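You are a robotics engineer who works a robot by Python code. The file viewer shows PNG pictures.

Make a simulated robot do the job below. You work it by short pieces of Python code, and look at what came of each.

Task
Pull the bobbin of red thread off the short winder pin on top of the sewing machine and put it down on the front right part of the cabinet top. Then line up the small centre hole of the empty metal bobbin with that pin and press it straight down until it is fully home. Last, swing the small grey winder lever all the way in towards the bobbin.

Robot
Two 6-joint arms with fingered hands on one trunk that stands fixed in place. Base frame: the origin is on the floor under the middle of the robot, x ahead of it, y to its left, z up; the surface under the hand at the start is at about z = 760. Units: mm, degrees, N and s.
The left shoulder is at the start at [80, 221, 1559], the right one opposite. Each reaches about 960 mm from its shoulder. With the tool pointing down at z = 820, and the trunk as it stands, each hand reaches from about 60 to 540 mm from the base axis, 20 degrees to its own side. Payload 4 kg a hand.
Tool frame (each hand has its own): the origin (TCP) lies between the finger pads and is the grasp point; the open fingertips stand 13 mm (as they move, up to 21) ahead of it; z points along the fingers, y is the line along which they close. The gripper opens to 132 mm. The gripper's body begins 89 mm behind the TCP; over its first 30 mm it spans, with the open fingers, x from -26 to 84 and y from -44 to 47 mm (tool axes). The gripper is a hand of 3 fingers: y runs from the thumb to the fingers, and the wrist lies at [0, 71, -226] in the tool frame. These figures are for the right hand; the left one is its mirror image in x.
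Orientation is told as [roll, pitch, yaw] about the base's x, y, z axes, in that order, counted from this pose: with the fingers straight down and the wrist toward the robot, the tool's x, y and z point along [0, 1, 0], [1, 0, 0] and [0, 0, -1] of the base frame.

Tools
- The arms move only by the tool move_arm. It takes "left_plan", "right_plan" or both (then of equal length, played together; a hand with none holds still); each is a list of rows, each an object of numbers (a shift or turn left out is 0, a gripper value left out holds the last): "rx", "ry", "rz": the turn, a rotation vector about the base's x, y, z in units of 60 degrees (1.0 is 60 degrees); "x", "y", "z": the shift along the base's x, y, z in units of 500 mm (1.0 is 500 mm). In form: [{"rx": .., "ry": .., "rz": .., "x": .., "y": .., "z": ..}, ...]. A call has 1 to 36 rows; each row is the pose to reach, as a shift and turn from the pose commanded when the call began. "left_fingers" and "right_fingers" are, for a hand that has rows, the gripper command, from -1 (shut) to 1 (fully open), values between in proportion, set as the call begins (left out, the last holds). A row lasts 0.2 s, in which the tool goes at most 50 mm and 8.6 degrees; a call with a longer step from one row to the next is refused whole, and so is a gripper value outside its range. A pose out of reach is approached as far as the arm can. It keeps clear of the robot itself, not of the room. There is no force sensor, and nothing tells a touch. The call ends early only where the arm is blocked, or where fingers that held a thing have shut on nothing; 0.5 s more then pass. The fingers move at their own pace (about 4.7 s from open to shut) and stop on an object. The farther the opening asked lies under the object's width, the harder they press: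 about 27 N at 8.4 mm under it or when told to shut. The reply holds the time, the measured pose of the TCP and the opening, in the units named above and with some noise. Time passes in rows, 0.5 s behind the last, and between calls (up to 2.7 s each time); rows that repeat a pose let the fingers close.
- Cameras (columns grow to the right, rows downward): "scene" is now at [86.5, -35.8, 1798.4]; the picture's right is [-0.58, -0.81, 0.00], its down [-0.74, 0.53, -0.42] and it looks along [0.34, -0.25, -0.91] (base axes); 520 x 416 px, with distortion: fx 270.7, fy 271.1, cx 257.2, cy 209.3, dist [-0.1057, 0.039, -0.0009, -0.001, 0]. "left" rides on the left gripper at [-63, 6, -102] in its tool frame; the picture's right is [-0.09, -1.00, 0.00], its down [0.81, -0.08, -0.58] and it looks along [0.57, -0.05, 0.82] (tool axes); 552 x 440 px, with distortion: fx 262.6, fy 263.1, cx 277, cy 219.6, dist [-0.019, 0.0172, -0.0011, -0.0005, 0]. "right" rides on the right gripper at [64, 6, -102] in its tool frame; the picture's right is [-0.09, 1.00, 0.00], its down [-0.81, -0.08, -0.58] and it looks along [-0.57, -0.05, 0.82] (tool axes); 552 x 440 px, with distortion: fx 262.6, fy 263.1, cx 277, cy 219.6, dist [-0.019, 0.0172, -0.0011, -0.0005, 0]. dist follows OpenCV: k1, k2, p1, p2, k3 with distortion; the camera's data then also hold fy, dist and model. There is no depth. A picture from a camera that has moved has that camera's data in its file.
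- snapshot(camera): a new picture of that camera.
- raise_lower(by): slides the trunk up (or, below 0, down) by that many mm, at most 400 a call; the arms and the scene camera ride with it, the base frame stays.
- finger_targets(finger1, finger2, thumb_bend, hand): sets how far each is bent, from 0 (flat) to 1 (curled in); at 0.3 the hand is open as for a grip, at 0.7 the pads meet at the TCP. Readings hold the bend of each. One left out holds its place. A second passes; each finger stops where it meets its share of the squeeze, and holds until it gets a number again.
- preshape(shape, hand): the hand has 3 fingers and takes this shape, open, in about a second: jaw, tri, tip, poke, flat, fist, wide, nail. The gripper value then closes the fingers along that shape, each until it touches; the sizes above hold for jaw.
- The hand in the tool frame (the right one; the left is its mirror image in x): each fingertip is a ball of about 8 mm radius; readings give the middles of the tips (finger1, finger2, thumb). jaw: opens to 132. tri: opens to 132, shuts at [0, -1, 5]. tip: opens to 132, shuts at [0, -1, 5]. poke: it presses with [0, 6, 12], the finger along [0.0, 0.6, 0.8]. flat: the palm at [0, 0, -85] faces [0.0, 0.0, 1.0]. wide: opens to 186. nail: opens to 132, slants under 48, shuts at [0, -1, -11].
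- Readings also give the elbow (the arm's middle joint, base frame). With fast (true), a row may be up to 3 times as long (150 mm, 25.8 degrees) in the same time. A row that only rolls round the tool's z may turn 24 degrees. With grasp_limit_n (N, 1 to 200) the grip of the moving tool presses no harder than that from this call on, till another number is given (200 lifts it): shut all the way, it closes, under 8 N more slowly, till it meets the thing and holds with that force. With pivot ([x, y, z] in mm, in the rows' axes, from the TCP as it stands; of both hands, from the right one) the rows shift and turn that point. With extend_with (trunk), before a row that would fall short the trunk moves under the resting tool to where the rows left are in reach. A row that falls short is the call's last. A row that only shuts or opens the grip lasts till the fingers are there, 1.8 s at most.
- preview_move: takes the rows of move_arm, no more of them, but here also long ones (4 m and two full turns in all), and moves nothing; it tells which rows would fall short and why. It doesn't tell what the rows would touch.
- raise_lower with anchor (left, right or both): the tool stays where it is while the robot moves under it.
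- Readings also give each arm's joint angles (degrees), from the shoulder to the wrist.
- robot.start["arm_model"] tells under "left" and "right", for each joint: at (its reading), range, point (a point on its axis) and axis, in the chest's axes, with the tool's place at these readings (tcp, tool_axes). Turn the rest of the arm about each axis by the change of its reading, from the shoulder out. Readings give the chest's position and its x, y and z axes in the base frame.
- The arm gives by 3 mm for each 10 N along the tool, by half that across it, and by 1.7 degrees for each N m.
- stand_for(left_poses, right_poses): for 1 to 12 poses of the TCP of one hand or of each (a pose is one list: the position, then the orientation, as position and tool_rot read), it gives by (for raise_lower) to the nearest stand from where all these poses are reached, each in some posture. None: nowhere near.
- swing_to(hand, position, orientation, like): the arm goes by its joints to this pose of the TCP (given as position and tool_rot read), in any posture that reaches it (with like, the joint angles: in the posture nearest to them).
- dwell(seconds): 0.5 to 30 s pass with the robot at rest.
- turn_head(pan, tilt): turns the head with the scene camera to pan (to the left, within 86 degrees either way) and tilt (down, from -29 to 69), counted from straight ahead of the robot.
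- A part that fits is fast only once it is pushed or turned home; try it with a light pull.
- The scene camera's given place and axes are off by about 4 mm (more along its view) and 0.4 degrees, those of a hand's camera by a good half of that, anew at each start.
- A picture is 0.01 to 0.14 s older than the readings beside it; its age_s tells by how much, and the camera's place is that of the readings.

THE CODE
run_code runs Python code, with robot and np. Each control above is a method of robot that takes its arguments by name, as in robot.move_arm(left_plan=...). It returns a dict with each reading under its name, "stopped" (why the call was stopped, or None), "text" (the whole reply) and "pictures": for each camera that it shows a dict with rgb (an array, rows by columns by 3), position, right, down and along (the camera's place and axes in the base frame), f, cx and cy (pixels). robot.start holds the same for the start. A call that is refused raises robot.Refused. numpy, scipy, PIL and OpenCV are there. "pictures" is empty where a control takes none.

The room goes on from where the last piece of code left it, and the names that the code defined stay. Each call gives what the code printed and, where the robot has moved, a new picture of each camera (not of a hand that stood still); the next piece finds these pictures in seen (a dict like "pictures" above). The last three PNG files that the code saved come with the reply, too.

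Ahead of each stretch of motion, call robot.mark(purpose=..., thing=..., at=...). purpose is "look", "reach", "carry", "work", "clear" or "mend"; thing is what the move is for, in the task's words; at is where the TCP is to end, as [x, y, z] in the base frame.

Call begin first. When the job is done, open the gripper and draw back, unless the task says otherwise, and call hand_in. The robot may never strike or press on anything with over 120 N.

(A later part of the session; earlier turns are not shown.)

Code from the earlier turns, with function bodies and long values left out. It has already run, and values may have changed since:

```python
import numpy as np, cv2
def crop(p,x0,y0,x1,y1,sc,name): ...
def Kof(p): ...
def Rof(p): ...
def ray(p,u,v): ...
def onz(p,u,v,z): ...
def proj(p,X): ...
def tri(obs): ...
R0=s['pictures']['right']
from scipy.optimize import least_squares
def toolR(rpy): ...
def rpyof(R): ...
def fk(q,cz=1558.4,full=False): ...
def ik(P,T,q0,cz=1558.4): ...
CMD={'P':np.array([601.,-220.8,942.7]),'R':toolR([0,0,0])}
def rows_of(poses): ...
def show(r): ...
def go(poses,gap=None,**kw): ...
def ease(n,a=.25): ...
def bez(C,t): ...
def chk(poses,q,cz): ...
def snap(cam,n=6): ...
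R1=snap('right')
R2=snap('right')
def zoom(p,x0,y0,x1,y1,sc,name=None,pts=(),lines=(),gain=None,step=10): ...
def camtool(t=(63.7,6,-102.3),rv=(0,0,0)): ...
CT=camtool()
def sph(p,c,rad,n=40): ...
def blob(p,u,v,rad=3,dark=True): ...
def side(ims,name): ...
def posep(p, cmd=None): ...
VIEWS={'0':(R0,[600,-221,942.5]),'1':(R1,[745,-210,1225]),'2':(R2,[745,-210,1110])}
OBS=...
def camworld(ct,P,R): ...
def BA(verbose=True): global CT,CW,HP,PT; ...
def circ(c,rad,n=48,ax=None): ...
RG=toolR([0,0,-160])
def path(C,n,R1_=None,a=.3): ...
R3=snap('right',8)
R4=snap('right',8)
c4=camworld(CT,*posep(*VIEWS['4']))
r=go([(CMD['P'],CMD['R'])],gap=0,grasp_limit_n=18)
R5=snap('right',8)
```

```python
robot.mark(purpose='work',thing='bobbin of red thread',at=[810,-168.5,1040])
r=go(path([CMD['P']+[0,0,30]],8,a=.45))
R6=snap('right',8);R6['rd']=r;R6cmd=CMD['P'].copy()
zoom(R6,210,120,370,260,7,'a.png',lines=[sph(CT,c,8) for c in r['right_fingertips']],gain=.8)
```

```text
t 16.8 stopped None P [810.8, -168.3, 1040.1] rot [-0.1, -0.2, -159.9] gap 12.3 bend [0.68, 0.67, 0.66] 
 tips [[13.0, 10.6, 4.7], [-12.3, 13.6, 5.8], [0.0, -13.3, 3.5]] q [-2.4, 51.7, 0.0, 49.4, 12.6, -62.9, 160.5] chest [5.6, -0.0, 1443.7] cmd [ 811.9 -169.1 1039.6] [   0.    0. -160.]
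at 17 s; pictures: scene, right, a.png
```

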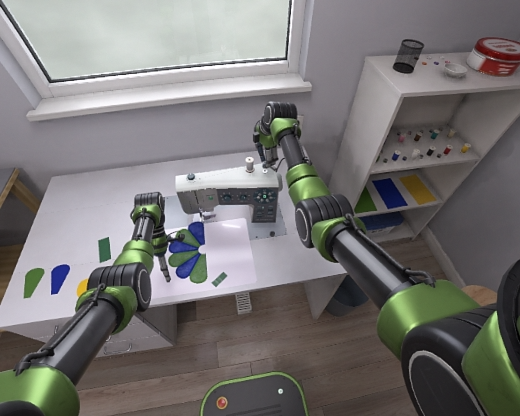

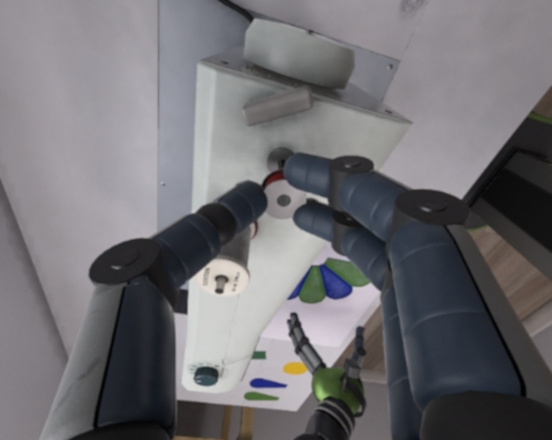

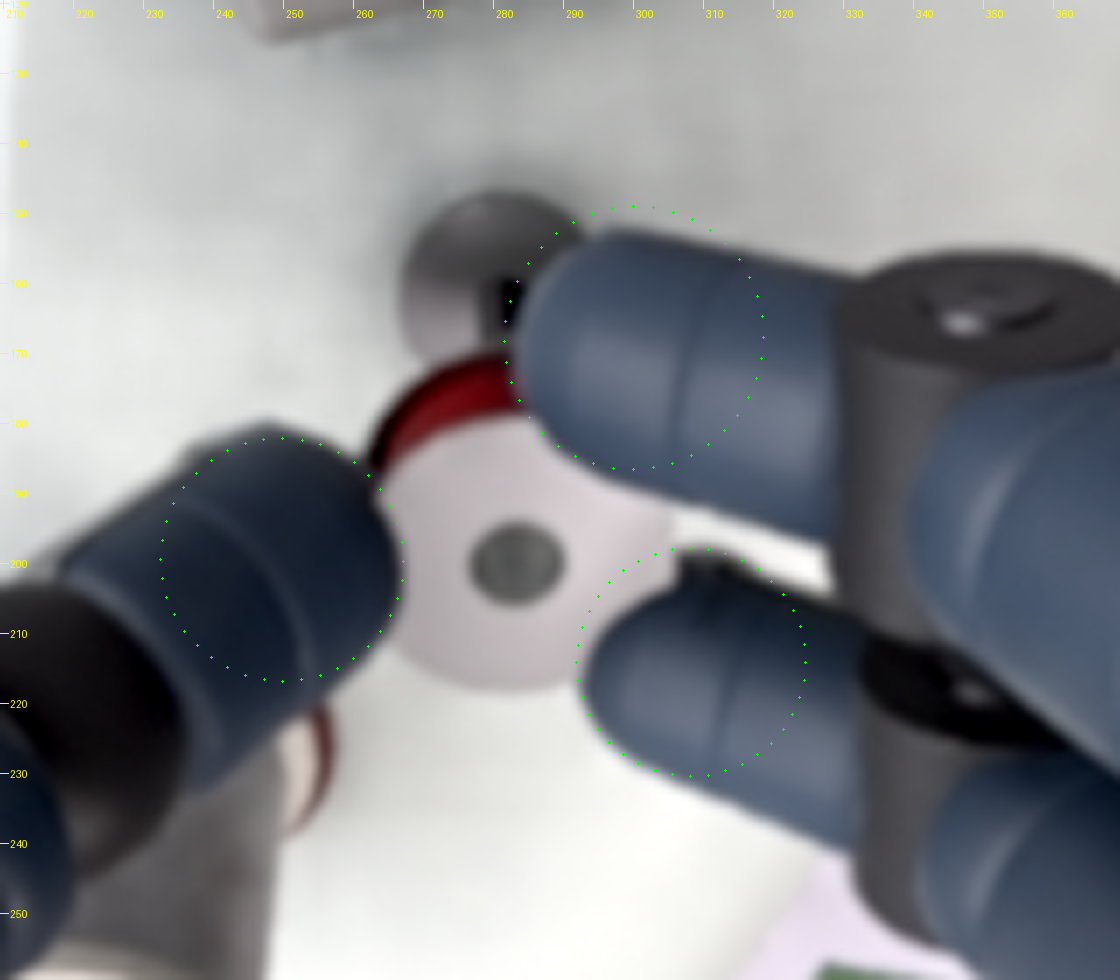

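```python
robot.mark(purpose='carry',thing='bobbin of red thread',at=[570,-300,772])
poses=path([[660,-215,1065],[571,-300,1020],[571,-300,796]],17)
print(robot.preview_move(right_plan=rows_of(poses))['text'])
print([np.round(p[0]).tolist() for p in poses])
r=go(poses)
R7=snap('right',8);R7['rd']=r;R7cmd=CMD['P'].copy();VIEWS['7']=(R7,CMD['P']-[1.3,0,-1.0])
c7=camworld(CT,*posep(*VIEWS['7']))
zoom(R7,0,0,552,440,2,'a.png',pts=proj(c7,[PT[n] for n in('metal','screw','screw2','bedc','stain')]),step=20)
print({n:proj(c7,PT[n])[0].round(1).tolist() for n in PT})
```

```text
every row is in reach
right fingertips at the last pose, as now bent (base frame): [[563.0, -315.0, 792.0], [553.0, -293.0, 792.0], [582.0, -295.0, 794.0]]
[[808.0, -170.0, 1040.0], [798.0, -173.0, 1042.0], [781.0, -179.0, 1044.0], [757.0, -188.0, 1046.0], [727.0, -201.0, 1045.0], [694.0, -217.0, 1041.0], [663.0, -234.0, 1030.0], [635.0, -251.0, 1012.0], [613.0, -267.0, 987.0], [596.0, -279.0, 956.0], [584.0, -288.0, 922.0], [577.0, -294.0, 887.0], [573.0, -298.0, 854.0], [572.0, -299.0, 829.0], [571.0, -300.0, 811.0], [571.0, -300.0, 800.0], [571.0, -300.0, 796.0]]
t 20.6 stopped None P [568.9, -299.8, 798.6] rot [-0.1, -0.2, -159.9] gap 11.8 bend [0.69, 0.67, 0.66] 
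 tips [[12.0, 10.4, 4.4], [-12.3, 13.6, 5.8], [0.1, -13.0, 3.4]] q [13.9, 8.5, 0.0, 78.9, 25.8, -55.5, 137.4] chest [4.6, -0.1, 1443.8] cmd [ 571. -300.  796.] [   0.    0. -160.]
{'metal': [92.9, 282.3], 'screw': [90.1, 219.3], 'screw2': [108.9, 320.7], 'bedc': [104.1, 210.5], 'bedc2': [-1913.5, -149.1], 'screw3': [-1476.8, -39.6], 'stain': [57.4, 105.4], 'red': [8125842.3, -5199196.2], 'wheel': [56079299.3, -19717435.3], 'knob': [-3123.6, 3807.0], 'lA': [299784.9, -149422.3], 'lB': [673033.9, -355001.5], 'lC': [176204.9, -99111.5], 'lD': [88673.7, -46876.3]}
at 21 s; pictures: scene, right, a.png
```

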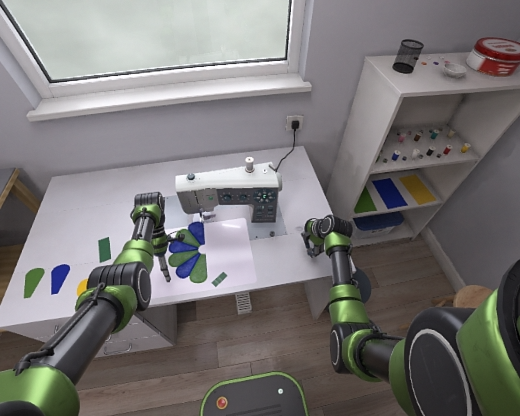

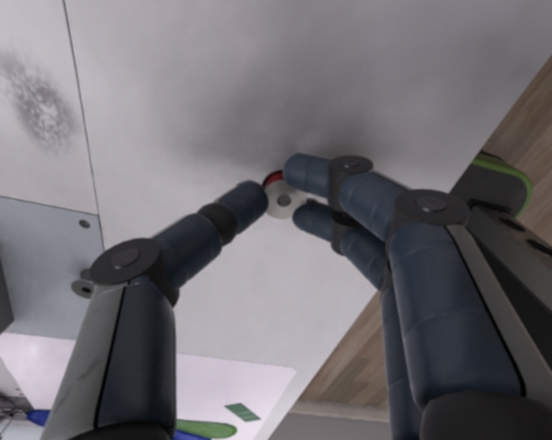

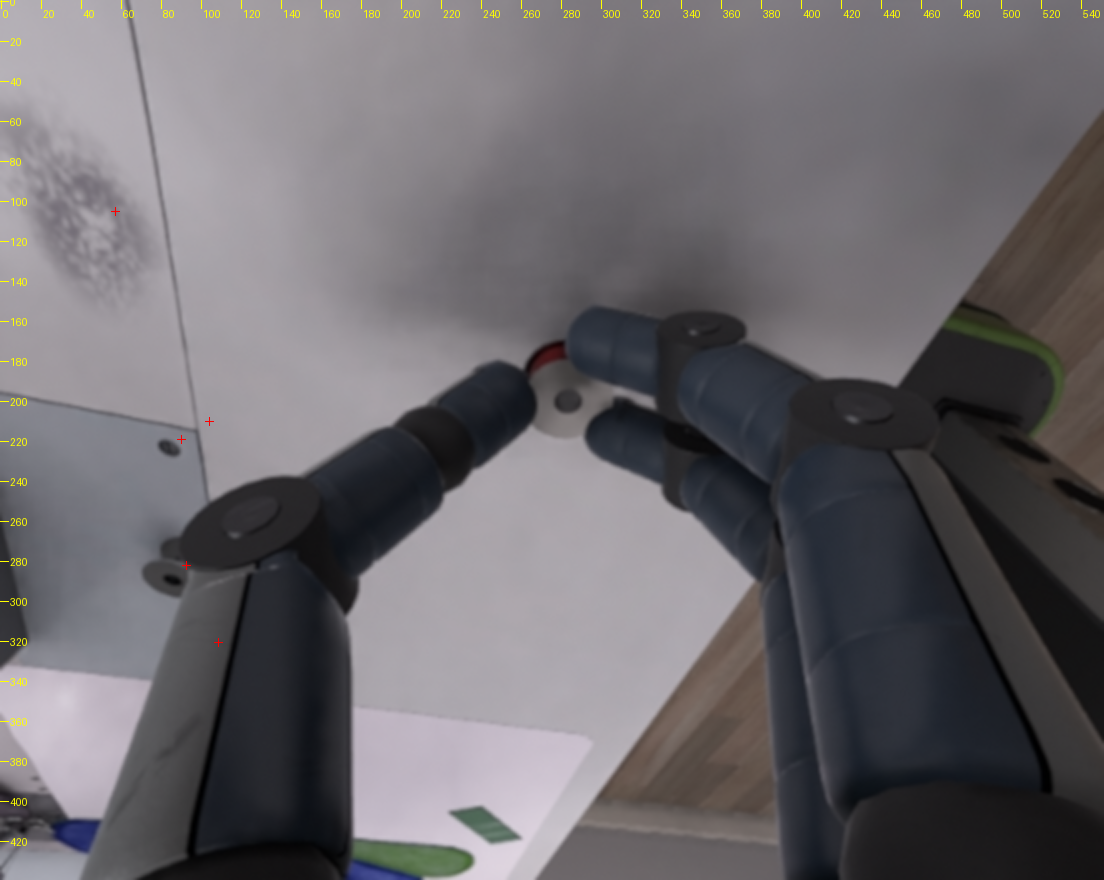

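```python
print(blob(R7,84,223.5,8),blob(R7,85.5,289,6))
for n,o in dict(metal=(85.6,289,.5),screw=(84,223.3,.6),bedc=(98,215,.6),stain=(47,112,3)).items(): OBS[n]['7']=o
for n,o in dict(red=(281.4,199.0,.25),wheel=(*blob(R4,314.5,31,4),.6),screw=(397.5,69.3,.8)).items(): OBS[n]['4']=o
BA()
side([zoom(R7,60,200,120,305,9,gain=1,pts=proj(CW['7'],[PT[n] for n in('metal','screw','bedc')]),lines=[proj(CW['7'],circ(PT['metal'],10.25)),proj(CW['7'],circ(PT['metal']-[0,0,11],10.25))]),zoom(R4,380,50,420,90,9,gain=1,pts=proj(CW['4'],[PT[n] for n in('screw','bedc')]))],'a.png')
print('red in tool',HP['4'][1].T@(PT['red']-HP['4'][0]))
```

```text
[ 83.92 223.65] [ 85.82 289.63]
cost 12.20352178056817 73 mount [-2.89 -0.74  1.67  0.22 -0.02 -0.17] [0.73 0.56 0.96 0.14 0.15 0.16]
0 [ 600.79 -221.44  942.58] [-0.07  0.08 -0.05] cmd [600, -221, 942.5]
1 [ 742.86 -209.6  1226.38] [  -0.18   -0.17 -159.9 ] cmd [ 743.2 -210.  1226.2]
2 [ 742.5  -209.88 1111.9 ] [  -0.15   -0.16 -159.93] cmd [ 743.2 -210.  1111.2]
3 [ 810.91 -167.03 1039.74] [  -0.11   -0.3  -159.91] cmd [ 811.  -167.4 1039.2]
4 [ 809.42 -168.33 1010.93] [  -0.03   -0.2  -159.92] cmd [ 810.1 -169.1 1010.8]
7 [ 568.55 -300.08  797.64] [  -0.12   -0.26 -159.87] cmd [ 569.7 -300.   797. ]
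metal [ 679.67 -179.25  772.45] [0.66 0.63 1.36] maxres 0.4
screw [ 679.24 -231.39  761.53] [0.64 0.62 1.32] maxres 0.48
screw2 [ 679.15 -115.47  761.53] [1.04 1.01 1.43] maxres 0.14
bedc [ 669.8  -240.6   761.34] [0.63 0.63 1.31] maxres 0.51
bedc2 [ 960.87 -240.91  761.41] [1.27 1.28 1.42] maxres 0.21
screw3 [ 952.57 -232.04  761.53] [1.2  1.22 1.43] maxres 0.12
stain [ 684.87 -301.31  761.49] [0.93 0.89 1.41] maxres 2.62
red [ 807.97 -169.13 1009.76] [0.57 0.81 1.52] maxres 0.2
wheel [ 807.61 -233.52  957.31] [0.56 0.61 1.85] maxres 0.19
knob [ 831.82   98.66 1007.17] [1.29 3.24 2.31] maxres 0.17
lA [ 834.99 -194.69 1007.61] [0.69 0.82 1.76] maxres 0.27
lB [ 830.83 -186.99 1007.59] [0.68 0.85 1.76] maxres 0.46
lC [ 803.23 -203.27 1007.7 ] [0.6  0.73 1.74] maxres 0.31
lD [ 807.25 -210.95 1007.66] [0.63 0.73 1.75] maxres 0.27
red in tool [0.25 1.64 1.17]
at 21 s; pictures: a.png
```

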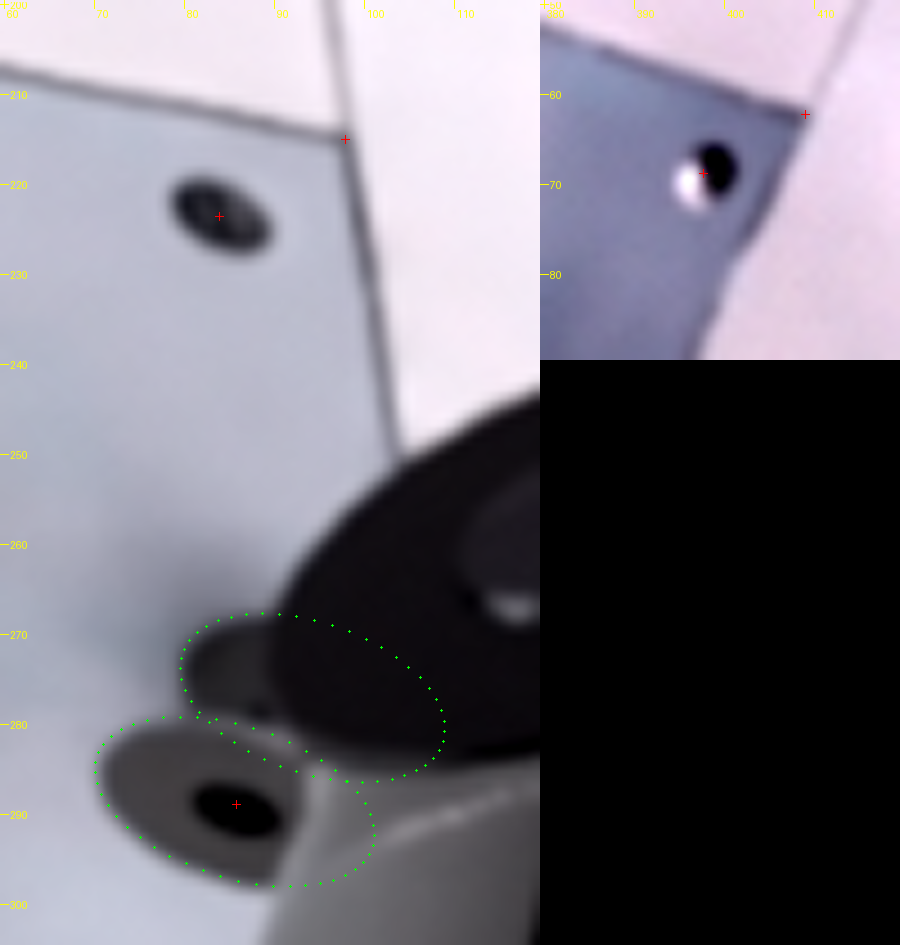

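```python
robot.mark(purpose='carry',thing='bobbin of red thread',at=[569,-300,773])
r=go(path([[571,-300,771.5]],5,a=.4))
R8=snap('right',6);R8['rd']=r
robot.mark(purpose='clear',thing='bobbin of red thread',at=[569,-300,773])
r=go([(CMD['P'],CMD['R'])],gap=34)
R9=snap('right',6);R9['rd']=r;R9cmd=CMD['P'].copy()
side([zoom(R8,220,130,350,260,6,gain=.8),zoom(R9,220,130,350,260,6,gain=.8)],'a.png')
```

```text
t 21.8 stopped None P [569.5, -300.7, 774.0] rot [-0.1, -0.2, -159.9] gap 11.9 bend [0.69, 0.67, 0.66] 
 tips [[11.4, 9.6, 3.7], [-12.3, 13.6, 5.8], [0.2, -14.3, 3.6]] q [13.9, 9.4, 0.0, 73.7, 27.2, -51.7, 135.0] chest [4.5, 0.0, 1443.8] cmd [ 571.  -300.   771.5] [   0.    0. -160.]
t 23.6 stopped None P [569.0, -301.3, 771.8] rot [-0.1, -0.2, -159.9] gap 28.7 bend [0.65, 0.64, 0.62] 
 tips [[12.8, 18.4, 4.5], [-11.4, 18.9, 4.5], [-0.8, -19.3, 1.9]] q [13.9, 9.3, 0.0, 73.6, 27.3, -51.5, 134.9] chest [4.8, -0.2, 1443.7] cmd [ 571.  -300.   771.5] [   0.    0. -160.]
at 24 s; pictures: scene, right, a.png
```

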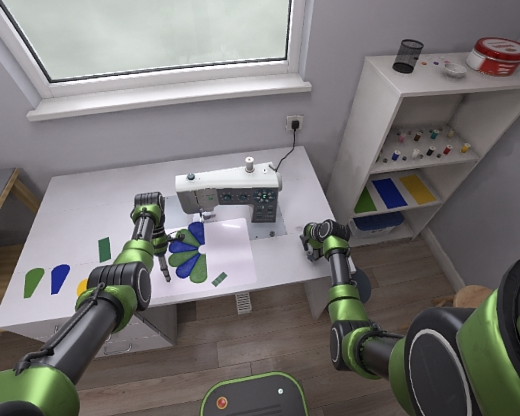

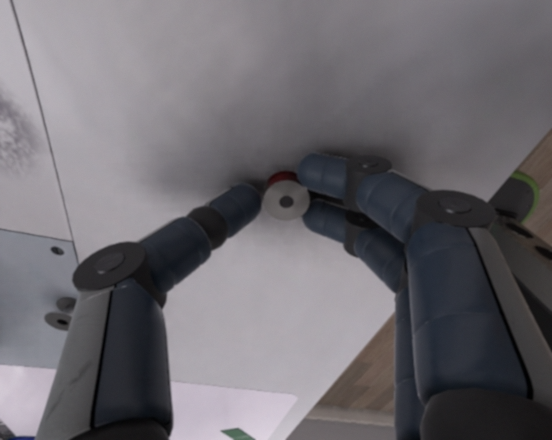

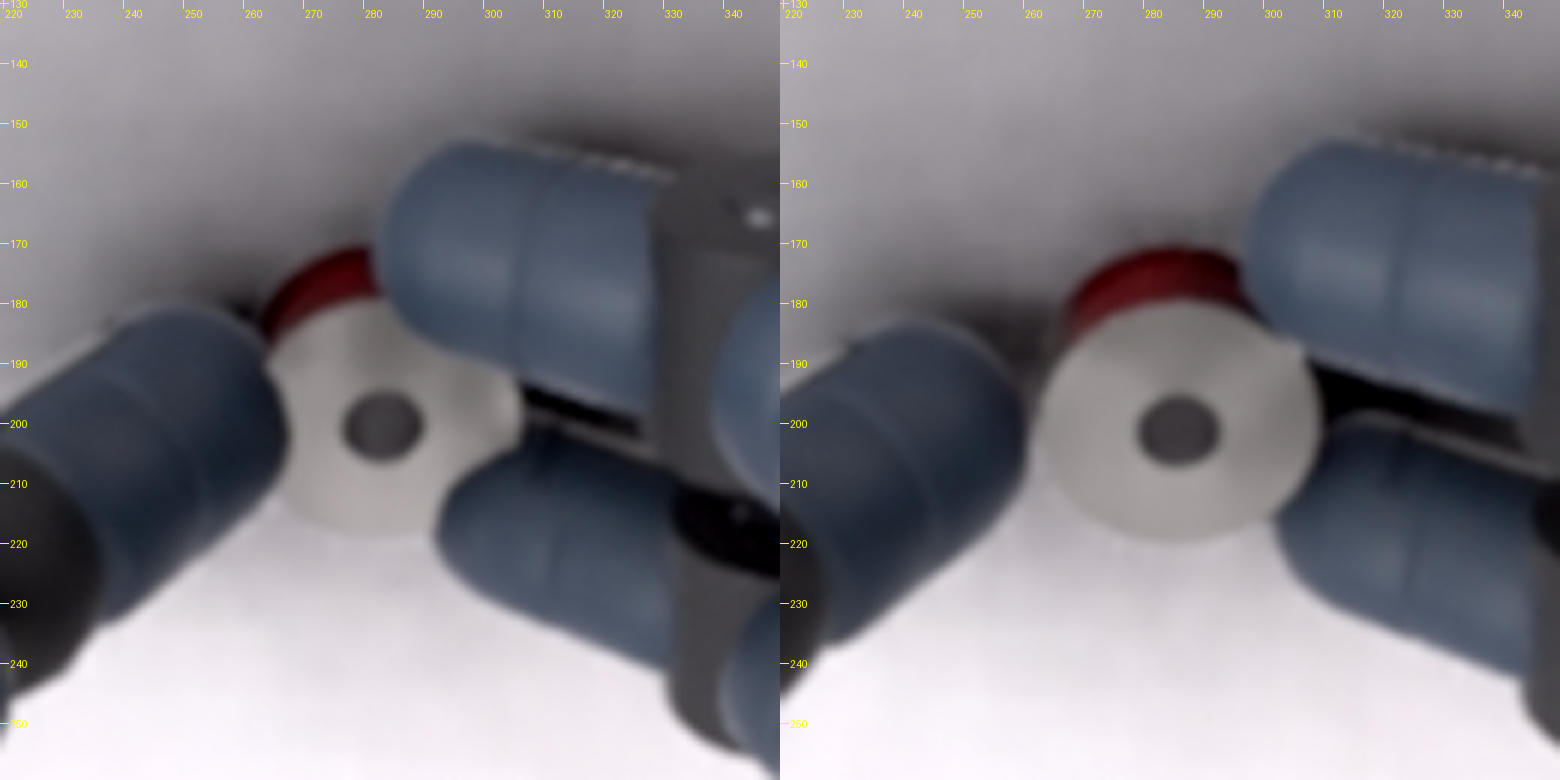

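```python
S2=snap('scene',10)
print('top FR corner',tri([(CW['3'],414,120.5),(CW['4'],435.5,138),(CW['2'],281.5,126),(CW['1'],280,98)]))
print('base FR corner',onz(CW['0'],420,75,761.3),onz(CW['2'],278,87,761.3))
side([zoom(R0,400,0,552,130,6,gain=.7),zoom(S2,230,150,300,250,8,gain=.8)],'a.png')
side([zoom(R1,220,70,300,230,6,gain=.8),zoom(R2,215,80,300,260,6,gain=.8)],'b.png')
side([zoom(R2,220,280,340,440,6,gain=.8),zoom(R4,270,310,400,440,6,gain=.8)],'c.png')
```

```text
top FR corner (array([ 737.57, -206.89,  981.36]), [array([ 0.48, -0.81]), array([ 0.17, -0.93]), array([-0.12,  0.1 ]), array([-0.06,  0.73])])
base FR corner [ 738.61 -205.26  761.3 ] [ 738.02 -203.92  761.3 ]
at 24 s; pictures: a.png, b.png, c.png
```

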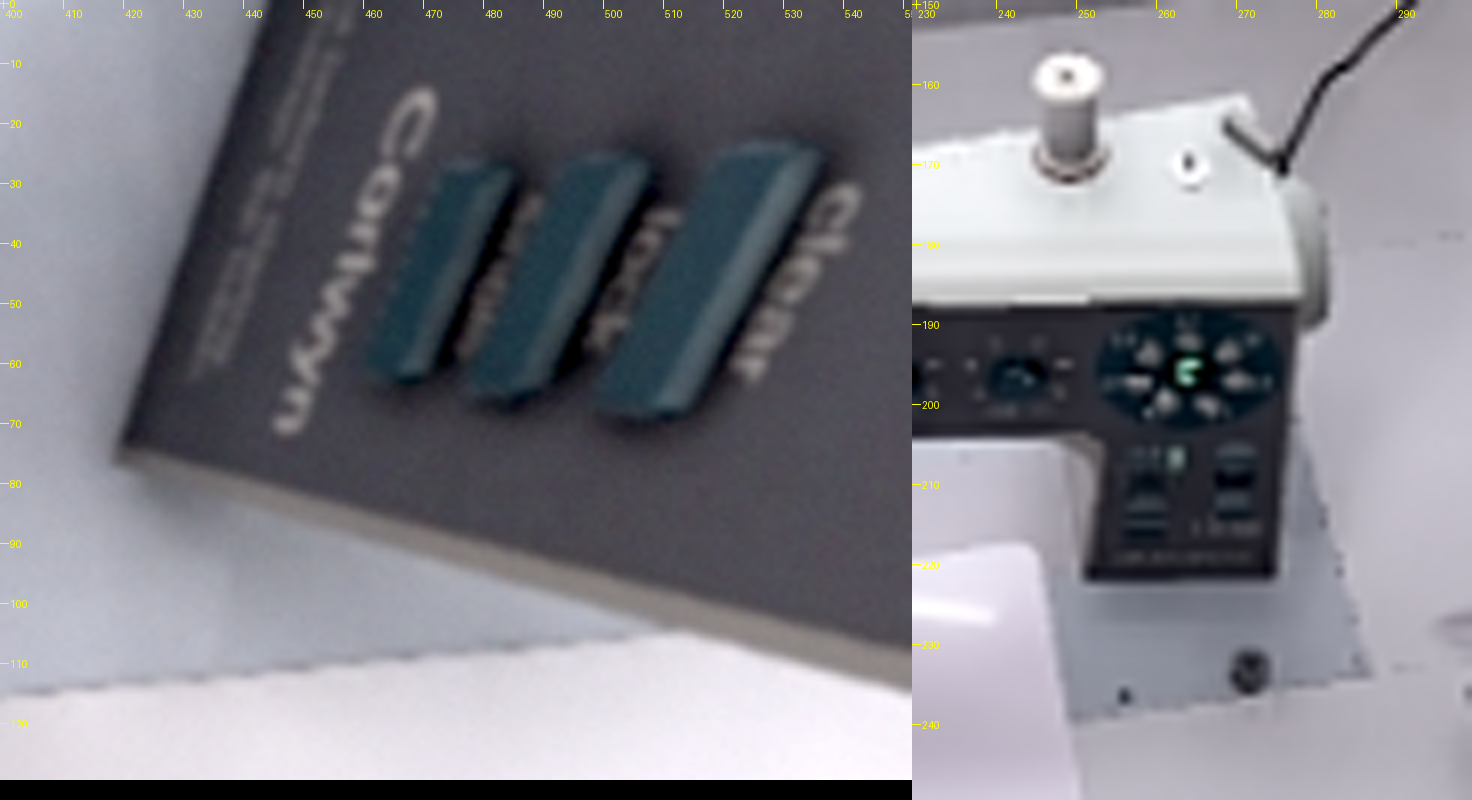

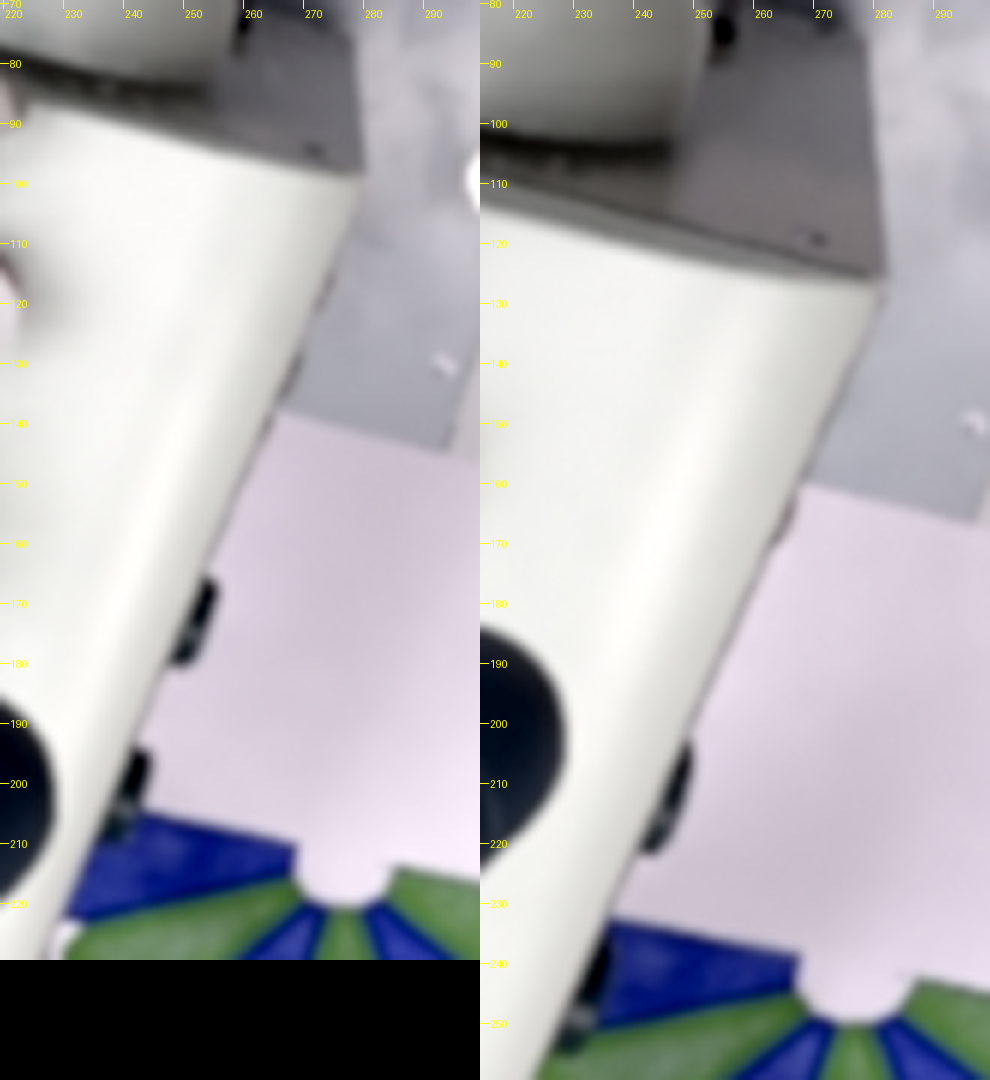

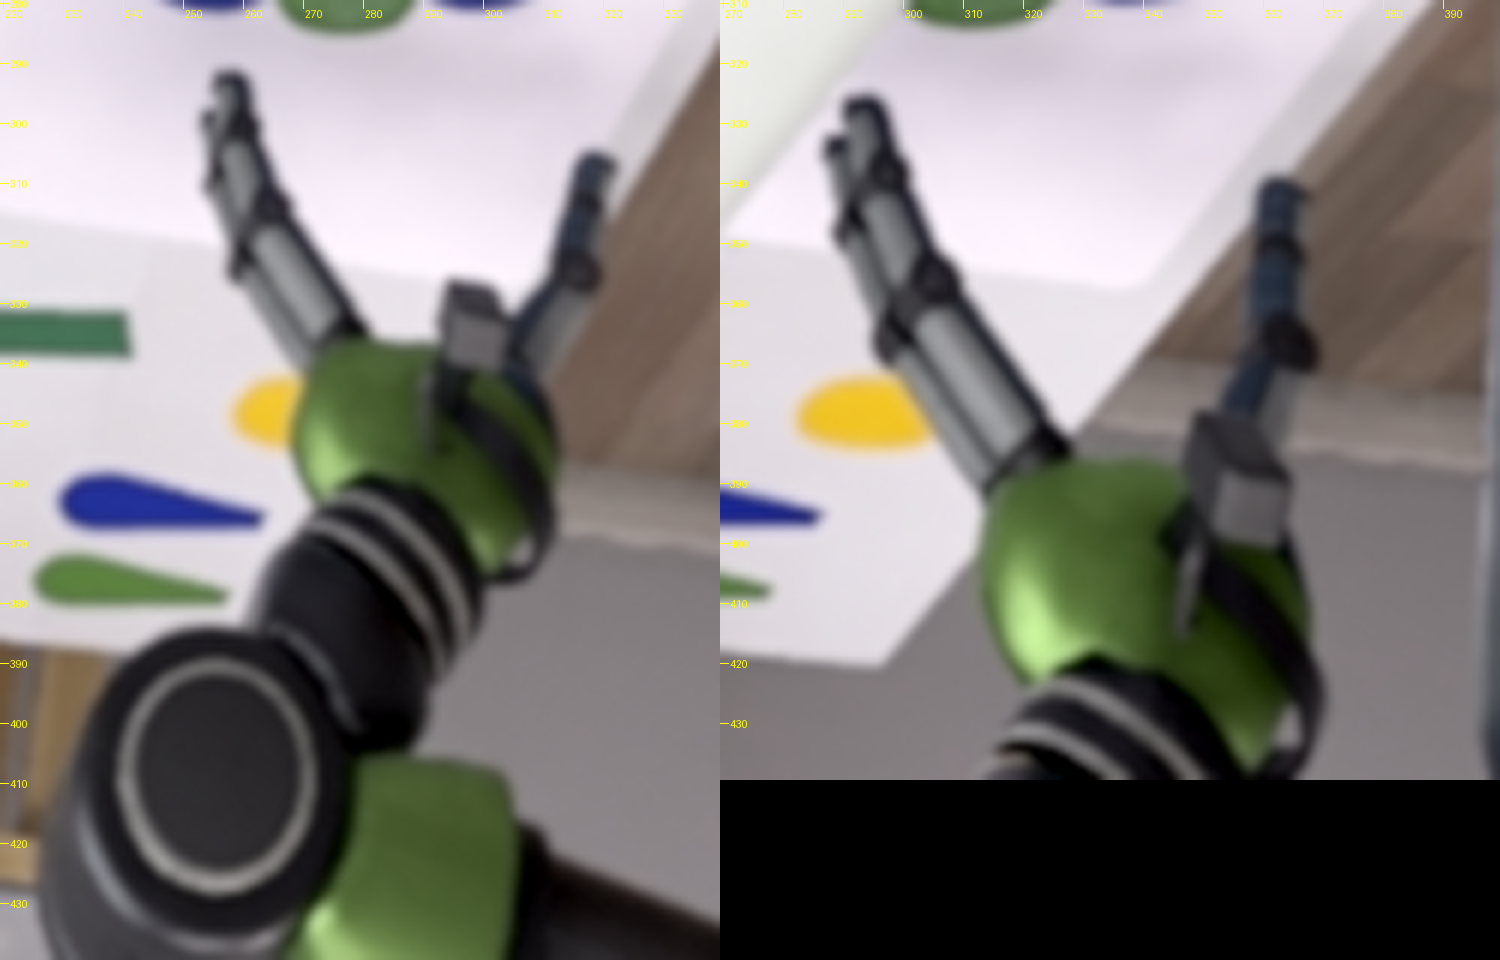

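```python
def onplane(p,u,v,n,c):
    o,d=ray(p,u,v);n=np.array(n,float);return o+d*(c-n@o)/(n@d)
for u,v in((312.5,355),(312,367),(308,375),(300,382),(268,352)): print(onplane(CW['2'],u,v,[0,1,0],221)-[600,221,827],onplane(CW['2'],u,v,[0,1,0],201)-[600,221,827])
for u,v in((367.5,411),(370.5,426),(365,437),(313,407)): print(onplane(CW['4'],u,v,[0,1,0],221)-[600,221,827],onplane(CW['4'],u,v,[0,1,0],201)-[600,221,827])
print('thumb knuckle gap34',[onplane(CT,u,v,[1,0,0],10) for u,v in((95,268),(62,280),(128,260),(50,440))])
print('thumb knuckle gap12',[onplane(CT,u,v,[1,0,0],10) for u,v in((125,260),(89,272))])
print('front edge',onz(CW['2'],281.5,127,981),onz(CW['2'],250,199,981),onz(CW['2'],236.5,231,981))
n=np.array([1,-.16,0]);c=n@[738,-205,0]
for off in(0,5): print('keys',[onplane(CW['0'],u,v,n,c-off) for u,v in((460,60),(473,27),(499,66),(518,25),(535,25),(514,67))])
```

```text
[-44.18   0.   115.25] [-35.9  -20.   126.28]
[-40.31   0.   139.03] [-32.19 -20.   149.09]
[-30.52   0.   154.69] [-22.8 -20.  164.1]
[-13.67   0.   168.55] [ -6.63 -20.   177.41]
[ 47.58   0.   120.84] [ 52.12 -20.   131.64]
[-45.56   0.   117.47] [-33.45 -20.   124.92]
[-44.35   0.   137.53] [-32.3  -20.   144.09]
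[-30.42   0.   152.07] [-18.99 -20.   157.98]
[ 48.99   0.   119.57] [ 56.88 -20.   126.93]
thumb knuckle gap34 [array([ 10.  , -53.38, -45.87]), array([ 10.  , -60.76, -49.86]), array([ 10.  , -44.47, -43.38]), array([ 10.  , -36.94, -86.01])]
thumb knuckle gap12 [array([ 10.  , -45.46, -43.28]), array([ 10.  , -54.31, -47.38])]
front edge [ 737.24 -206.08  981.  ] [ 749.52 -128.26  981.  ] [756.02 -83.86 981.  ]
keys [array([ 740.47, -189.58,  815.67]), array([ 743.53, -170.43,  815.01]), array([ 740.4 , -190.01,  857.47]), array([ 743.49, -170.69,  856.22]), array([ 743.41, -171.16,  868.2 ]), array([ 740.46, -189.6 ,  869.32])]
keys [array([ 735.63, -188.54,  823.86]), array([ 738.59, -170.07,  823.22]), array([ 735.57, -188.95,  864.15]), array([ 738.55, -170.33,  862.94]), array([ 738.48, -170.78,  874.5 ]), array([ 735.63, -188.55,  875.58])]
at 24 s; pictures: none, as the robot has not moved
```

```python
RM=toolR([0,0,-137])
tgt=PT['metal']-RM@np.array([0,2.0,0]);tgt=np.array([tgt[0]+1.8,tgt[1],797.])
print(tgt)
robot.mark(purpose='clear',thing='bobbin of red thread',at=[569,-300,790])
Pa=CMD['P'].copy()
pre=[(Pa+[0,0,3],RG),(Pa+[0,0,9],RG),(Pa+[0,0,18],RG)]
C=[Pa+[0,0,18],Pa+[0,0,50],[640,-215,815],tgt]
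ts=[.1,.22,.35,.48,.61,.73,.84,.92,.975,1]
poses=pre+[(bez(C,t),toolR([0,0,-160+23*min(1,t/.8)])) for t in ts]
print(robot.preview_move(right_plan=rows_of(poses))['text'])
robot.mark(purpose='reach',thing='empty metal bobbin',at=[float(tgt[0]-1.8),float(tgt[1]),773.5])
r=go(poses,gap=32)
R10=snap('right',8);R10['rd']=r;R10cmd=CMD['P'].copy();VIEWS['10']=(R10,CMD['P']-[1.8,0,-1.0])
c=camworld(CT,*posep(*VIEWS['10']))
zoom(R10,0,0,552,440,2,'a.png',pts=proj(c,[PT[n] for n in('metal','screw','screw2','bedc')]),step=20)
zoom(R10,240,130,330,220,10,'b.png',gain=1)
print({n:proj(c,PT[n])[0].round(1).tolist() for n in ('metal','screw','screw2','bedc')})
```

```text
[ 682.93 -177.89  797.  ]
every row is in reach
right fingertips at the last pose, as now bent (base frame): [[676.0, -199.0, 794.0], [659.0, -182.0, 794.0], [695.0, -165.0, 796.0]]
t 26.6 stopped None P [681.9, -177.6, 797.5] rot [-0.1, -0.3, -137.1] gap 31.8 bend [0.6, 0.61, 0.61] 
 tips [[11.7, 24.7, 4.9], [-11.8, 24.4, 5.0], [-0.4, -24.8, 4.2]] q [0.6, 30.4, 0.0, 46.6, 34.5, -51.2, 120.7] chest [4.8, 1.1, 1442.6] cmd [ 682.93 -177.89  797.  ] [   0.    0. -137.]
{'metal': [280.9, 176.1], 'screw': [348.9, 86.1], 'screw2': [223.0, 238.3], 'bedc': [377.1, 82.3]}
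at 27 s; pictures: scene, right, a.png, b.png
```

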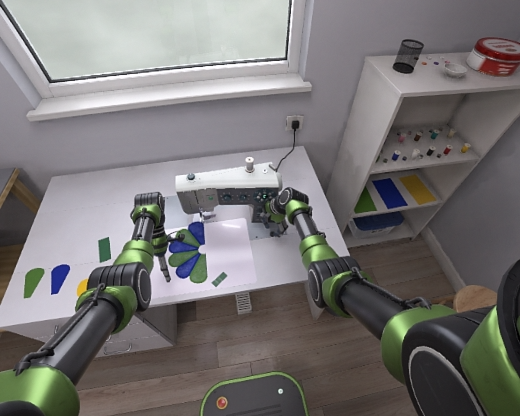

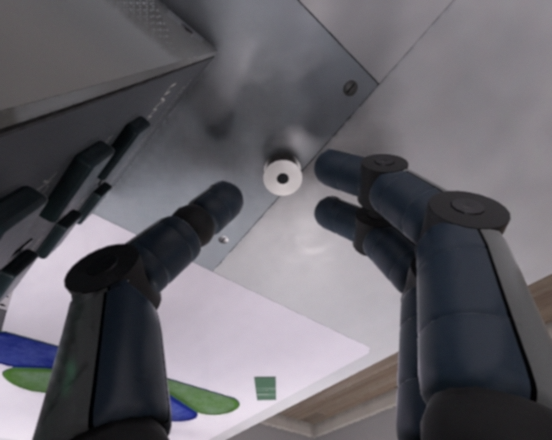

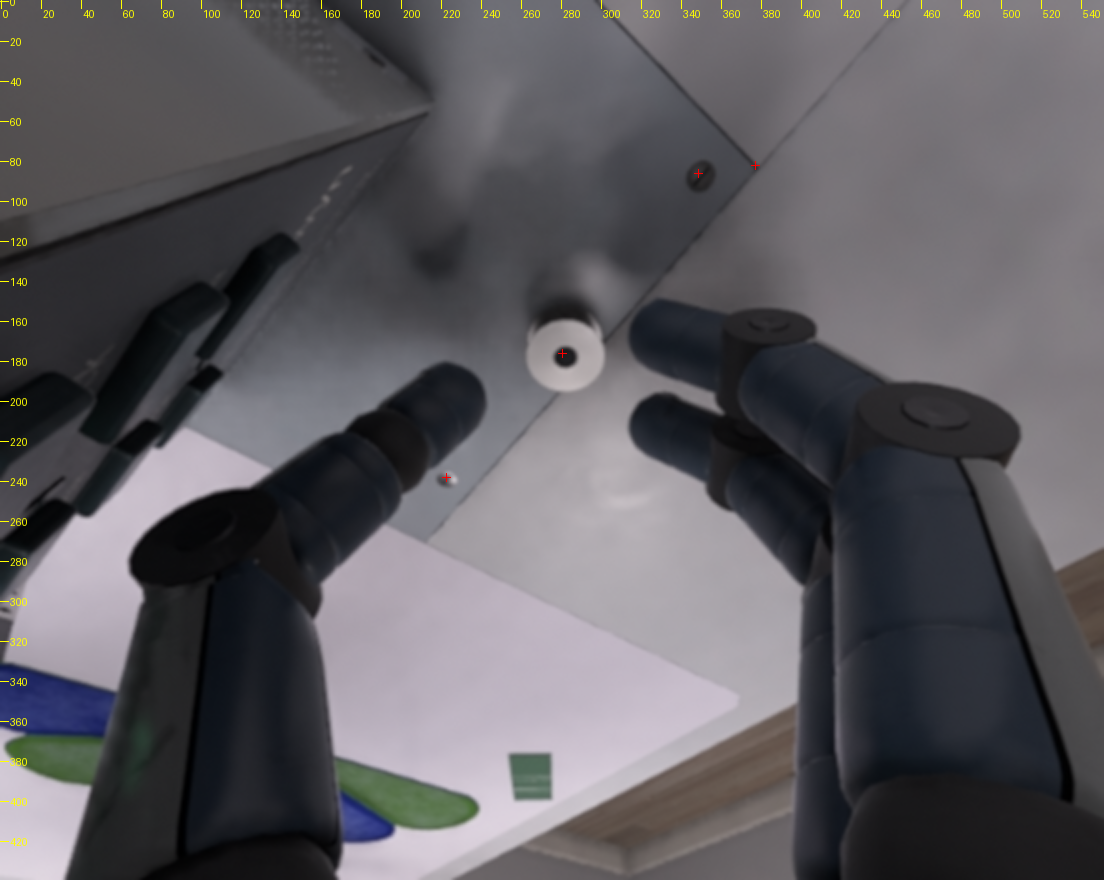

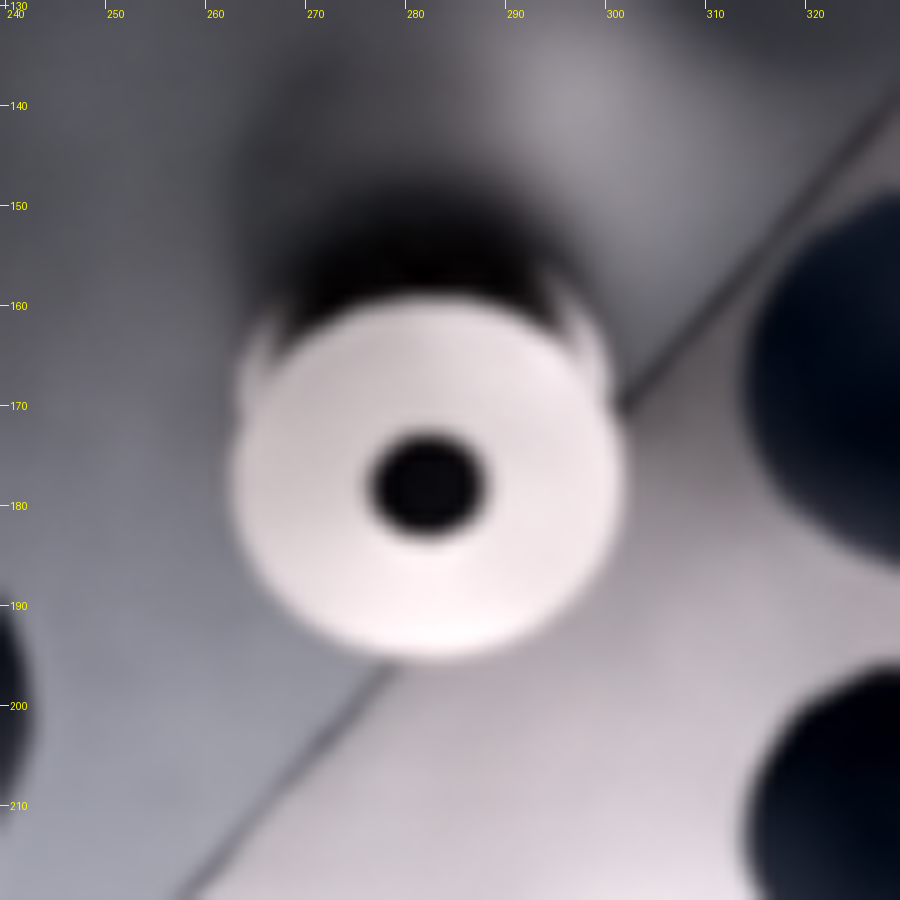

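```python
from scipy.ndimage import map_coordinates,gaussian_filter1d
def edges(p,cam,c,rad,ax=None,n=72,w=2.5,ang=None,minc=1.2):
    g=p['rgbf'].mean(2);uv=proj(cam,circ(c,rad,n,ax));cc=proj(cam,c)[0];out=[]
    for i,q in enumerate(uv):
        d=q-cc;d/=np.linalg.norm(d);a=np.degrees(np.arctan2(-d[1],d[0]))%360
        if ang and not any(l<=a<=h for l,h in ang): continue
        ss=np.arange(-w-1.5,w+1.5,.1);pr=map_coordinates(g,[q[1]+ss*d[1],q[0]+ss*d[0]],order=3)
        gr=np.abs(gaussian_filter1d(pr,4,order=1))*10;gr[np.abs(ss)>w]=0;j=gr.argmax()
        if gr[j]>minc and abs(ss[j])<w-.2: out.append(q+ss[j]*d)
    return np.array(out)
def fitc(p,cam,c,rad,free='c',ang=None,w=2.5,minc=1.2):
    c=np.array(c,float)
    for it in range(3):
        E=edges(p,cam,c,rad,ang=ang,w=w if it==0 else 1.5,minc=minc);rs=[ray(cam,*e) for e in E];o=rs[0][0];D=np.array([d for _,d in rs])
        def f(x):
            z,rr=(x[2],rad) if free=='c' else (c[2],x[2])
            X=o+D*((z-o[2])/D[:,2])[:,None];return np.hypot(X[:,0]-x[0],X[:,1]-x[1])-rr
        q=least_squares(f,[c[0],c[1],c[2] if free=='c' else rad],loss='soft_l1',f_scale=.08)
        if free=='c': c=q.x
        else: c[:2]=q.x[:2];rad=q.x[2]
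    return c,round(rad,2),len(E),round(float(np.median(np.abs(q.fun))),3)
for nm,p,uv,z in(('R3',R3,(283.6,169.9),30),('R4',R4,(281.4,199),1.2),('R9',R9,(286,201.2),0),('R10',R10,(282.3,178),25)):
    a=fitc(p,CT,onz(CT,*uv,z),10.25);b=fitc(p,CT,a[0],3.15,free='r');print(nm,a,b,proj(CT,b[0]))
for n,o in dict(metal=(282.3,177.9,.25),screw=(*blob(R10,350,87.5,11),.6),screw2=(223,239,.7),bedc=(378.5,83.3,.8)).items(): OBS[n]['10']=o
BA();print(HP['10'][1].T@(PT['metal']-HP['10'][0]))
```

```text
R3 (array([ 0.52,  3.5 , 31.43]), 10.25, 62, 0.105) (array([ 0.38,  3.32, 31.43]), np.float64(3.23), 72, 0.005) [[283.61 169.91]]
R4 (array([0.25, 1.62, 1.32]), 10.25, 68, 0.088) (array([0.17, 1.63, 1.32]), np.float64(3.16), 72, 0.002) [[281.39 199.  ]]
R9 (array([ 0.95,  3.71, -2.11]), 10.25, 67, 0.053) (array([ 0.73,  3.64, -2.11]), np.float64(3.04), 72, 0.007) [[285.96 201.53]]
R10 (array([-0.57,  2.39, 23.65]), 10.25, 69, 0.047) (array([-0.64,  2.39, 23.65]), np.float64(2.9), 72, 0.005) [[282.32 178.19]]
cost 13.756535202553268 81 mount [-2.67 -0.86  1.58  0.28 -0.06 -0.16] [0.67 0.51 0.94 0.13 0.14 0.16]
0 [ 600.65 -221.47  942.52] [-0.07  0.09 -0.04] cmd [600, -221, 942.5]
1 [ 742.88 -209.67 1226.38] [  -0.17   -0.18 -159.91] cmd [ 743.2 -210.  1226.2]
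2 [ 742.44 -209.91 1111.93] [  -0.15   -0.16 -159.94] cmd [ 743.2 -210.  1111.2]
3 [ 810.79 -166.98 1039.77] [  -0.11   -0.32 -159.91] cmd [ 811.  -167.4 1039.2]
4 [ 809.28 -168.27 1010.95] [  -0.04   -0.21 -159.93] cmd [ 810.1 -169.1 1010.8]
7 [ 568.4  -299.95  797.82] [  -0.13   -0.25 -159.86] cmd [ 569.7 -300.   797. ]
10 [ 681.78 -178.32  797.72] [  -0.1    -0.3  -137.16] cmd [ 681.13 -177.89  798.  ]
metal [ 679.32 -179.26  773.03] [0.56 0.55 1.19] maxres 0.35
screw [ 678.97 -231.22  761.96] [0.55 0.53 1.19] maxres 0.46
screw2 [ 679.31 -115.43  761.93] [0.79 0.9  1.29] maxres 0.34
bedc [ 669.66 -240.65  761.75] [0.56 0.54 1.18] maxres 0.6
bedc2 [ 960.46 -240.72  761.81] [1.14 1.25 1.3 ] maxres 0.22
screw3 [ 952.17 -231.86  761.94] [1.06 1.19 1.3 ] maxres 0.12
stain [ 684.7  -301.21  761.89] [0.9  0.86 1.29] maxres 2.65
red [ 807.89 -169.14 1009.88] [0.56 0.81 1.5 ] maxres 0.19
wheel [ 807.53 -233.51  957.38] [0.55 0.61 1.83] maxres 0.2
knob [ 831.58   98.51 1007.58] [1.27 3.23 2.24] maxres 0.17
lA [ 834.93 -194.68 1007.68] [0.68 0.82 1.75] maxres 0.29
lB [ 830.77 -186.99 1007.66] [0.67 0.85 1.74] maxres 0.47
lC [ 803.18 -203.29 1007.77] [0.59 0.73 1.72] maxres 0.31
lD [ 807.2  -210.97 1007.73] [0.62 0.73 1.73] maxres 0.29
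[-0.94  2.32 24.71]
at 27 s; pictures: none, as the robot has not moved
```

```python
d=RM@np.array([-0.8,0.2,24.2])
r=go(path([CMD['P']+d],5,a=.4))
R11=snap('right',8);R11['rd']=r;R11cmd=CMD['P'].copy()
uv=blob(R11,283,200,10);print(uv,fitc(R11,CT,onz(CT,*uv,.5),10.25))
side([zoom(R11,210,130,350,260,6,gain=.8),zoom(R4,210,130,350,260,6,gain=.8)],'a.png')
```

```text
t 28.0 stopped None P [681.4, -176.9, 773.8] rot [0.0, 0.1, -137.3] gap 31.8 bend [0.6, 0.61, 0.61] 
 tips [[11.7, 24.7, 4.9], [-11.8, 24.4, 5.0], [-0.4, -24.8, 4.2]] q [0.4, 32.8, 0.0, 38.2, 37.7, -46.1, 116.0] chest [4.1, 0.5, 1443.8] cmd [ 682.24 -177.44  772.8 ] [   0.    0. -137.]
[284.96 196.51] (array([1.59, 3.37, 0.61]), 10.25, 72, 0.048)
at 28 s; pictures: scene, right, a.png
```

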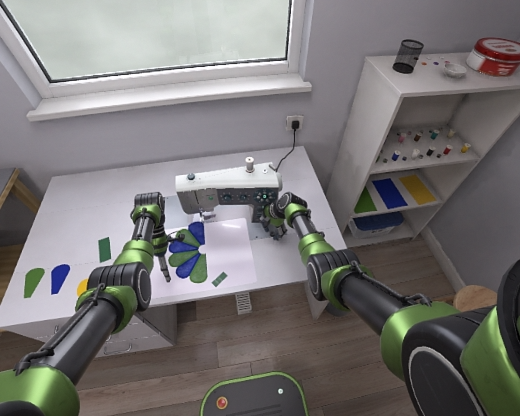

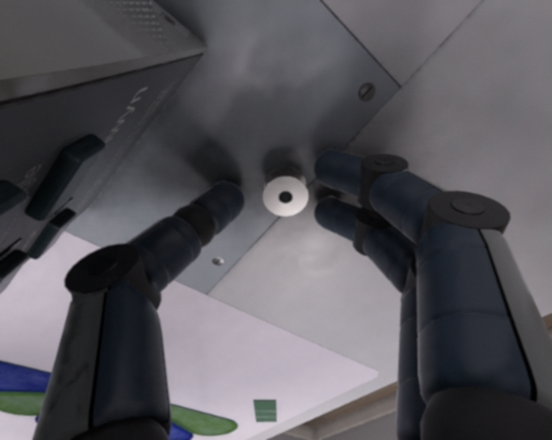

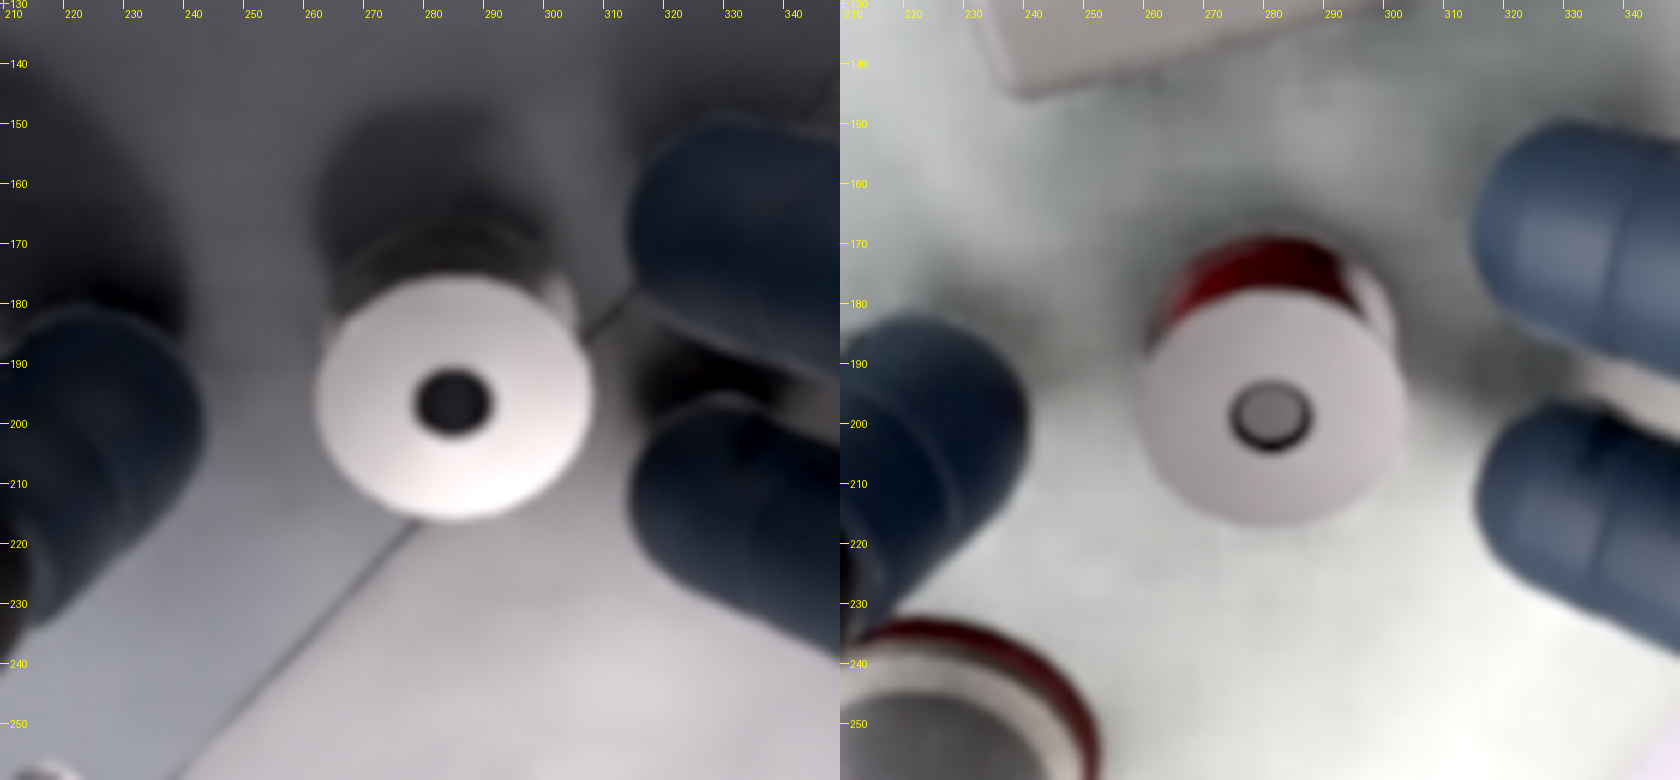

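```python
r=go([(CMD['P'],CMD['R'])],gap=0,grasp_limit_n=18)
R12=snap('right',8);R12['rd']=r
uv=blob(R12,283,198,10);print(uv)
side([zoom(R12,210,130,350,260,6,gain=.7),zoom(R6,210,130,350,260,6,gain=.8)],'a.png')
```

```text
t 29.6 stopped None P [680.4, -177.5, 773.7] rot [-0.1, 0.0, -137.3] gap 13.8 bend [0.67, 0.67, 0.66] 
 tips [[11.1, 12.7, 4.7], [-12.2, 13.8, 4.7], [0.8, -13.3, 2.7]] q [0.4, 32.9, 0.0, 37.9, 37.6, -46.0, 116.1] chest [4.6, 0.2, 1443.7] cmd [ 682.24 -177.44  772.8 ] [   0.    0. -137.]
[285.79 198.58]
at 30 s; pictures: scene, right, a.png
```

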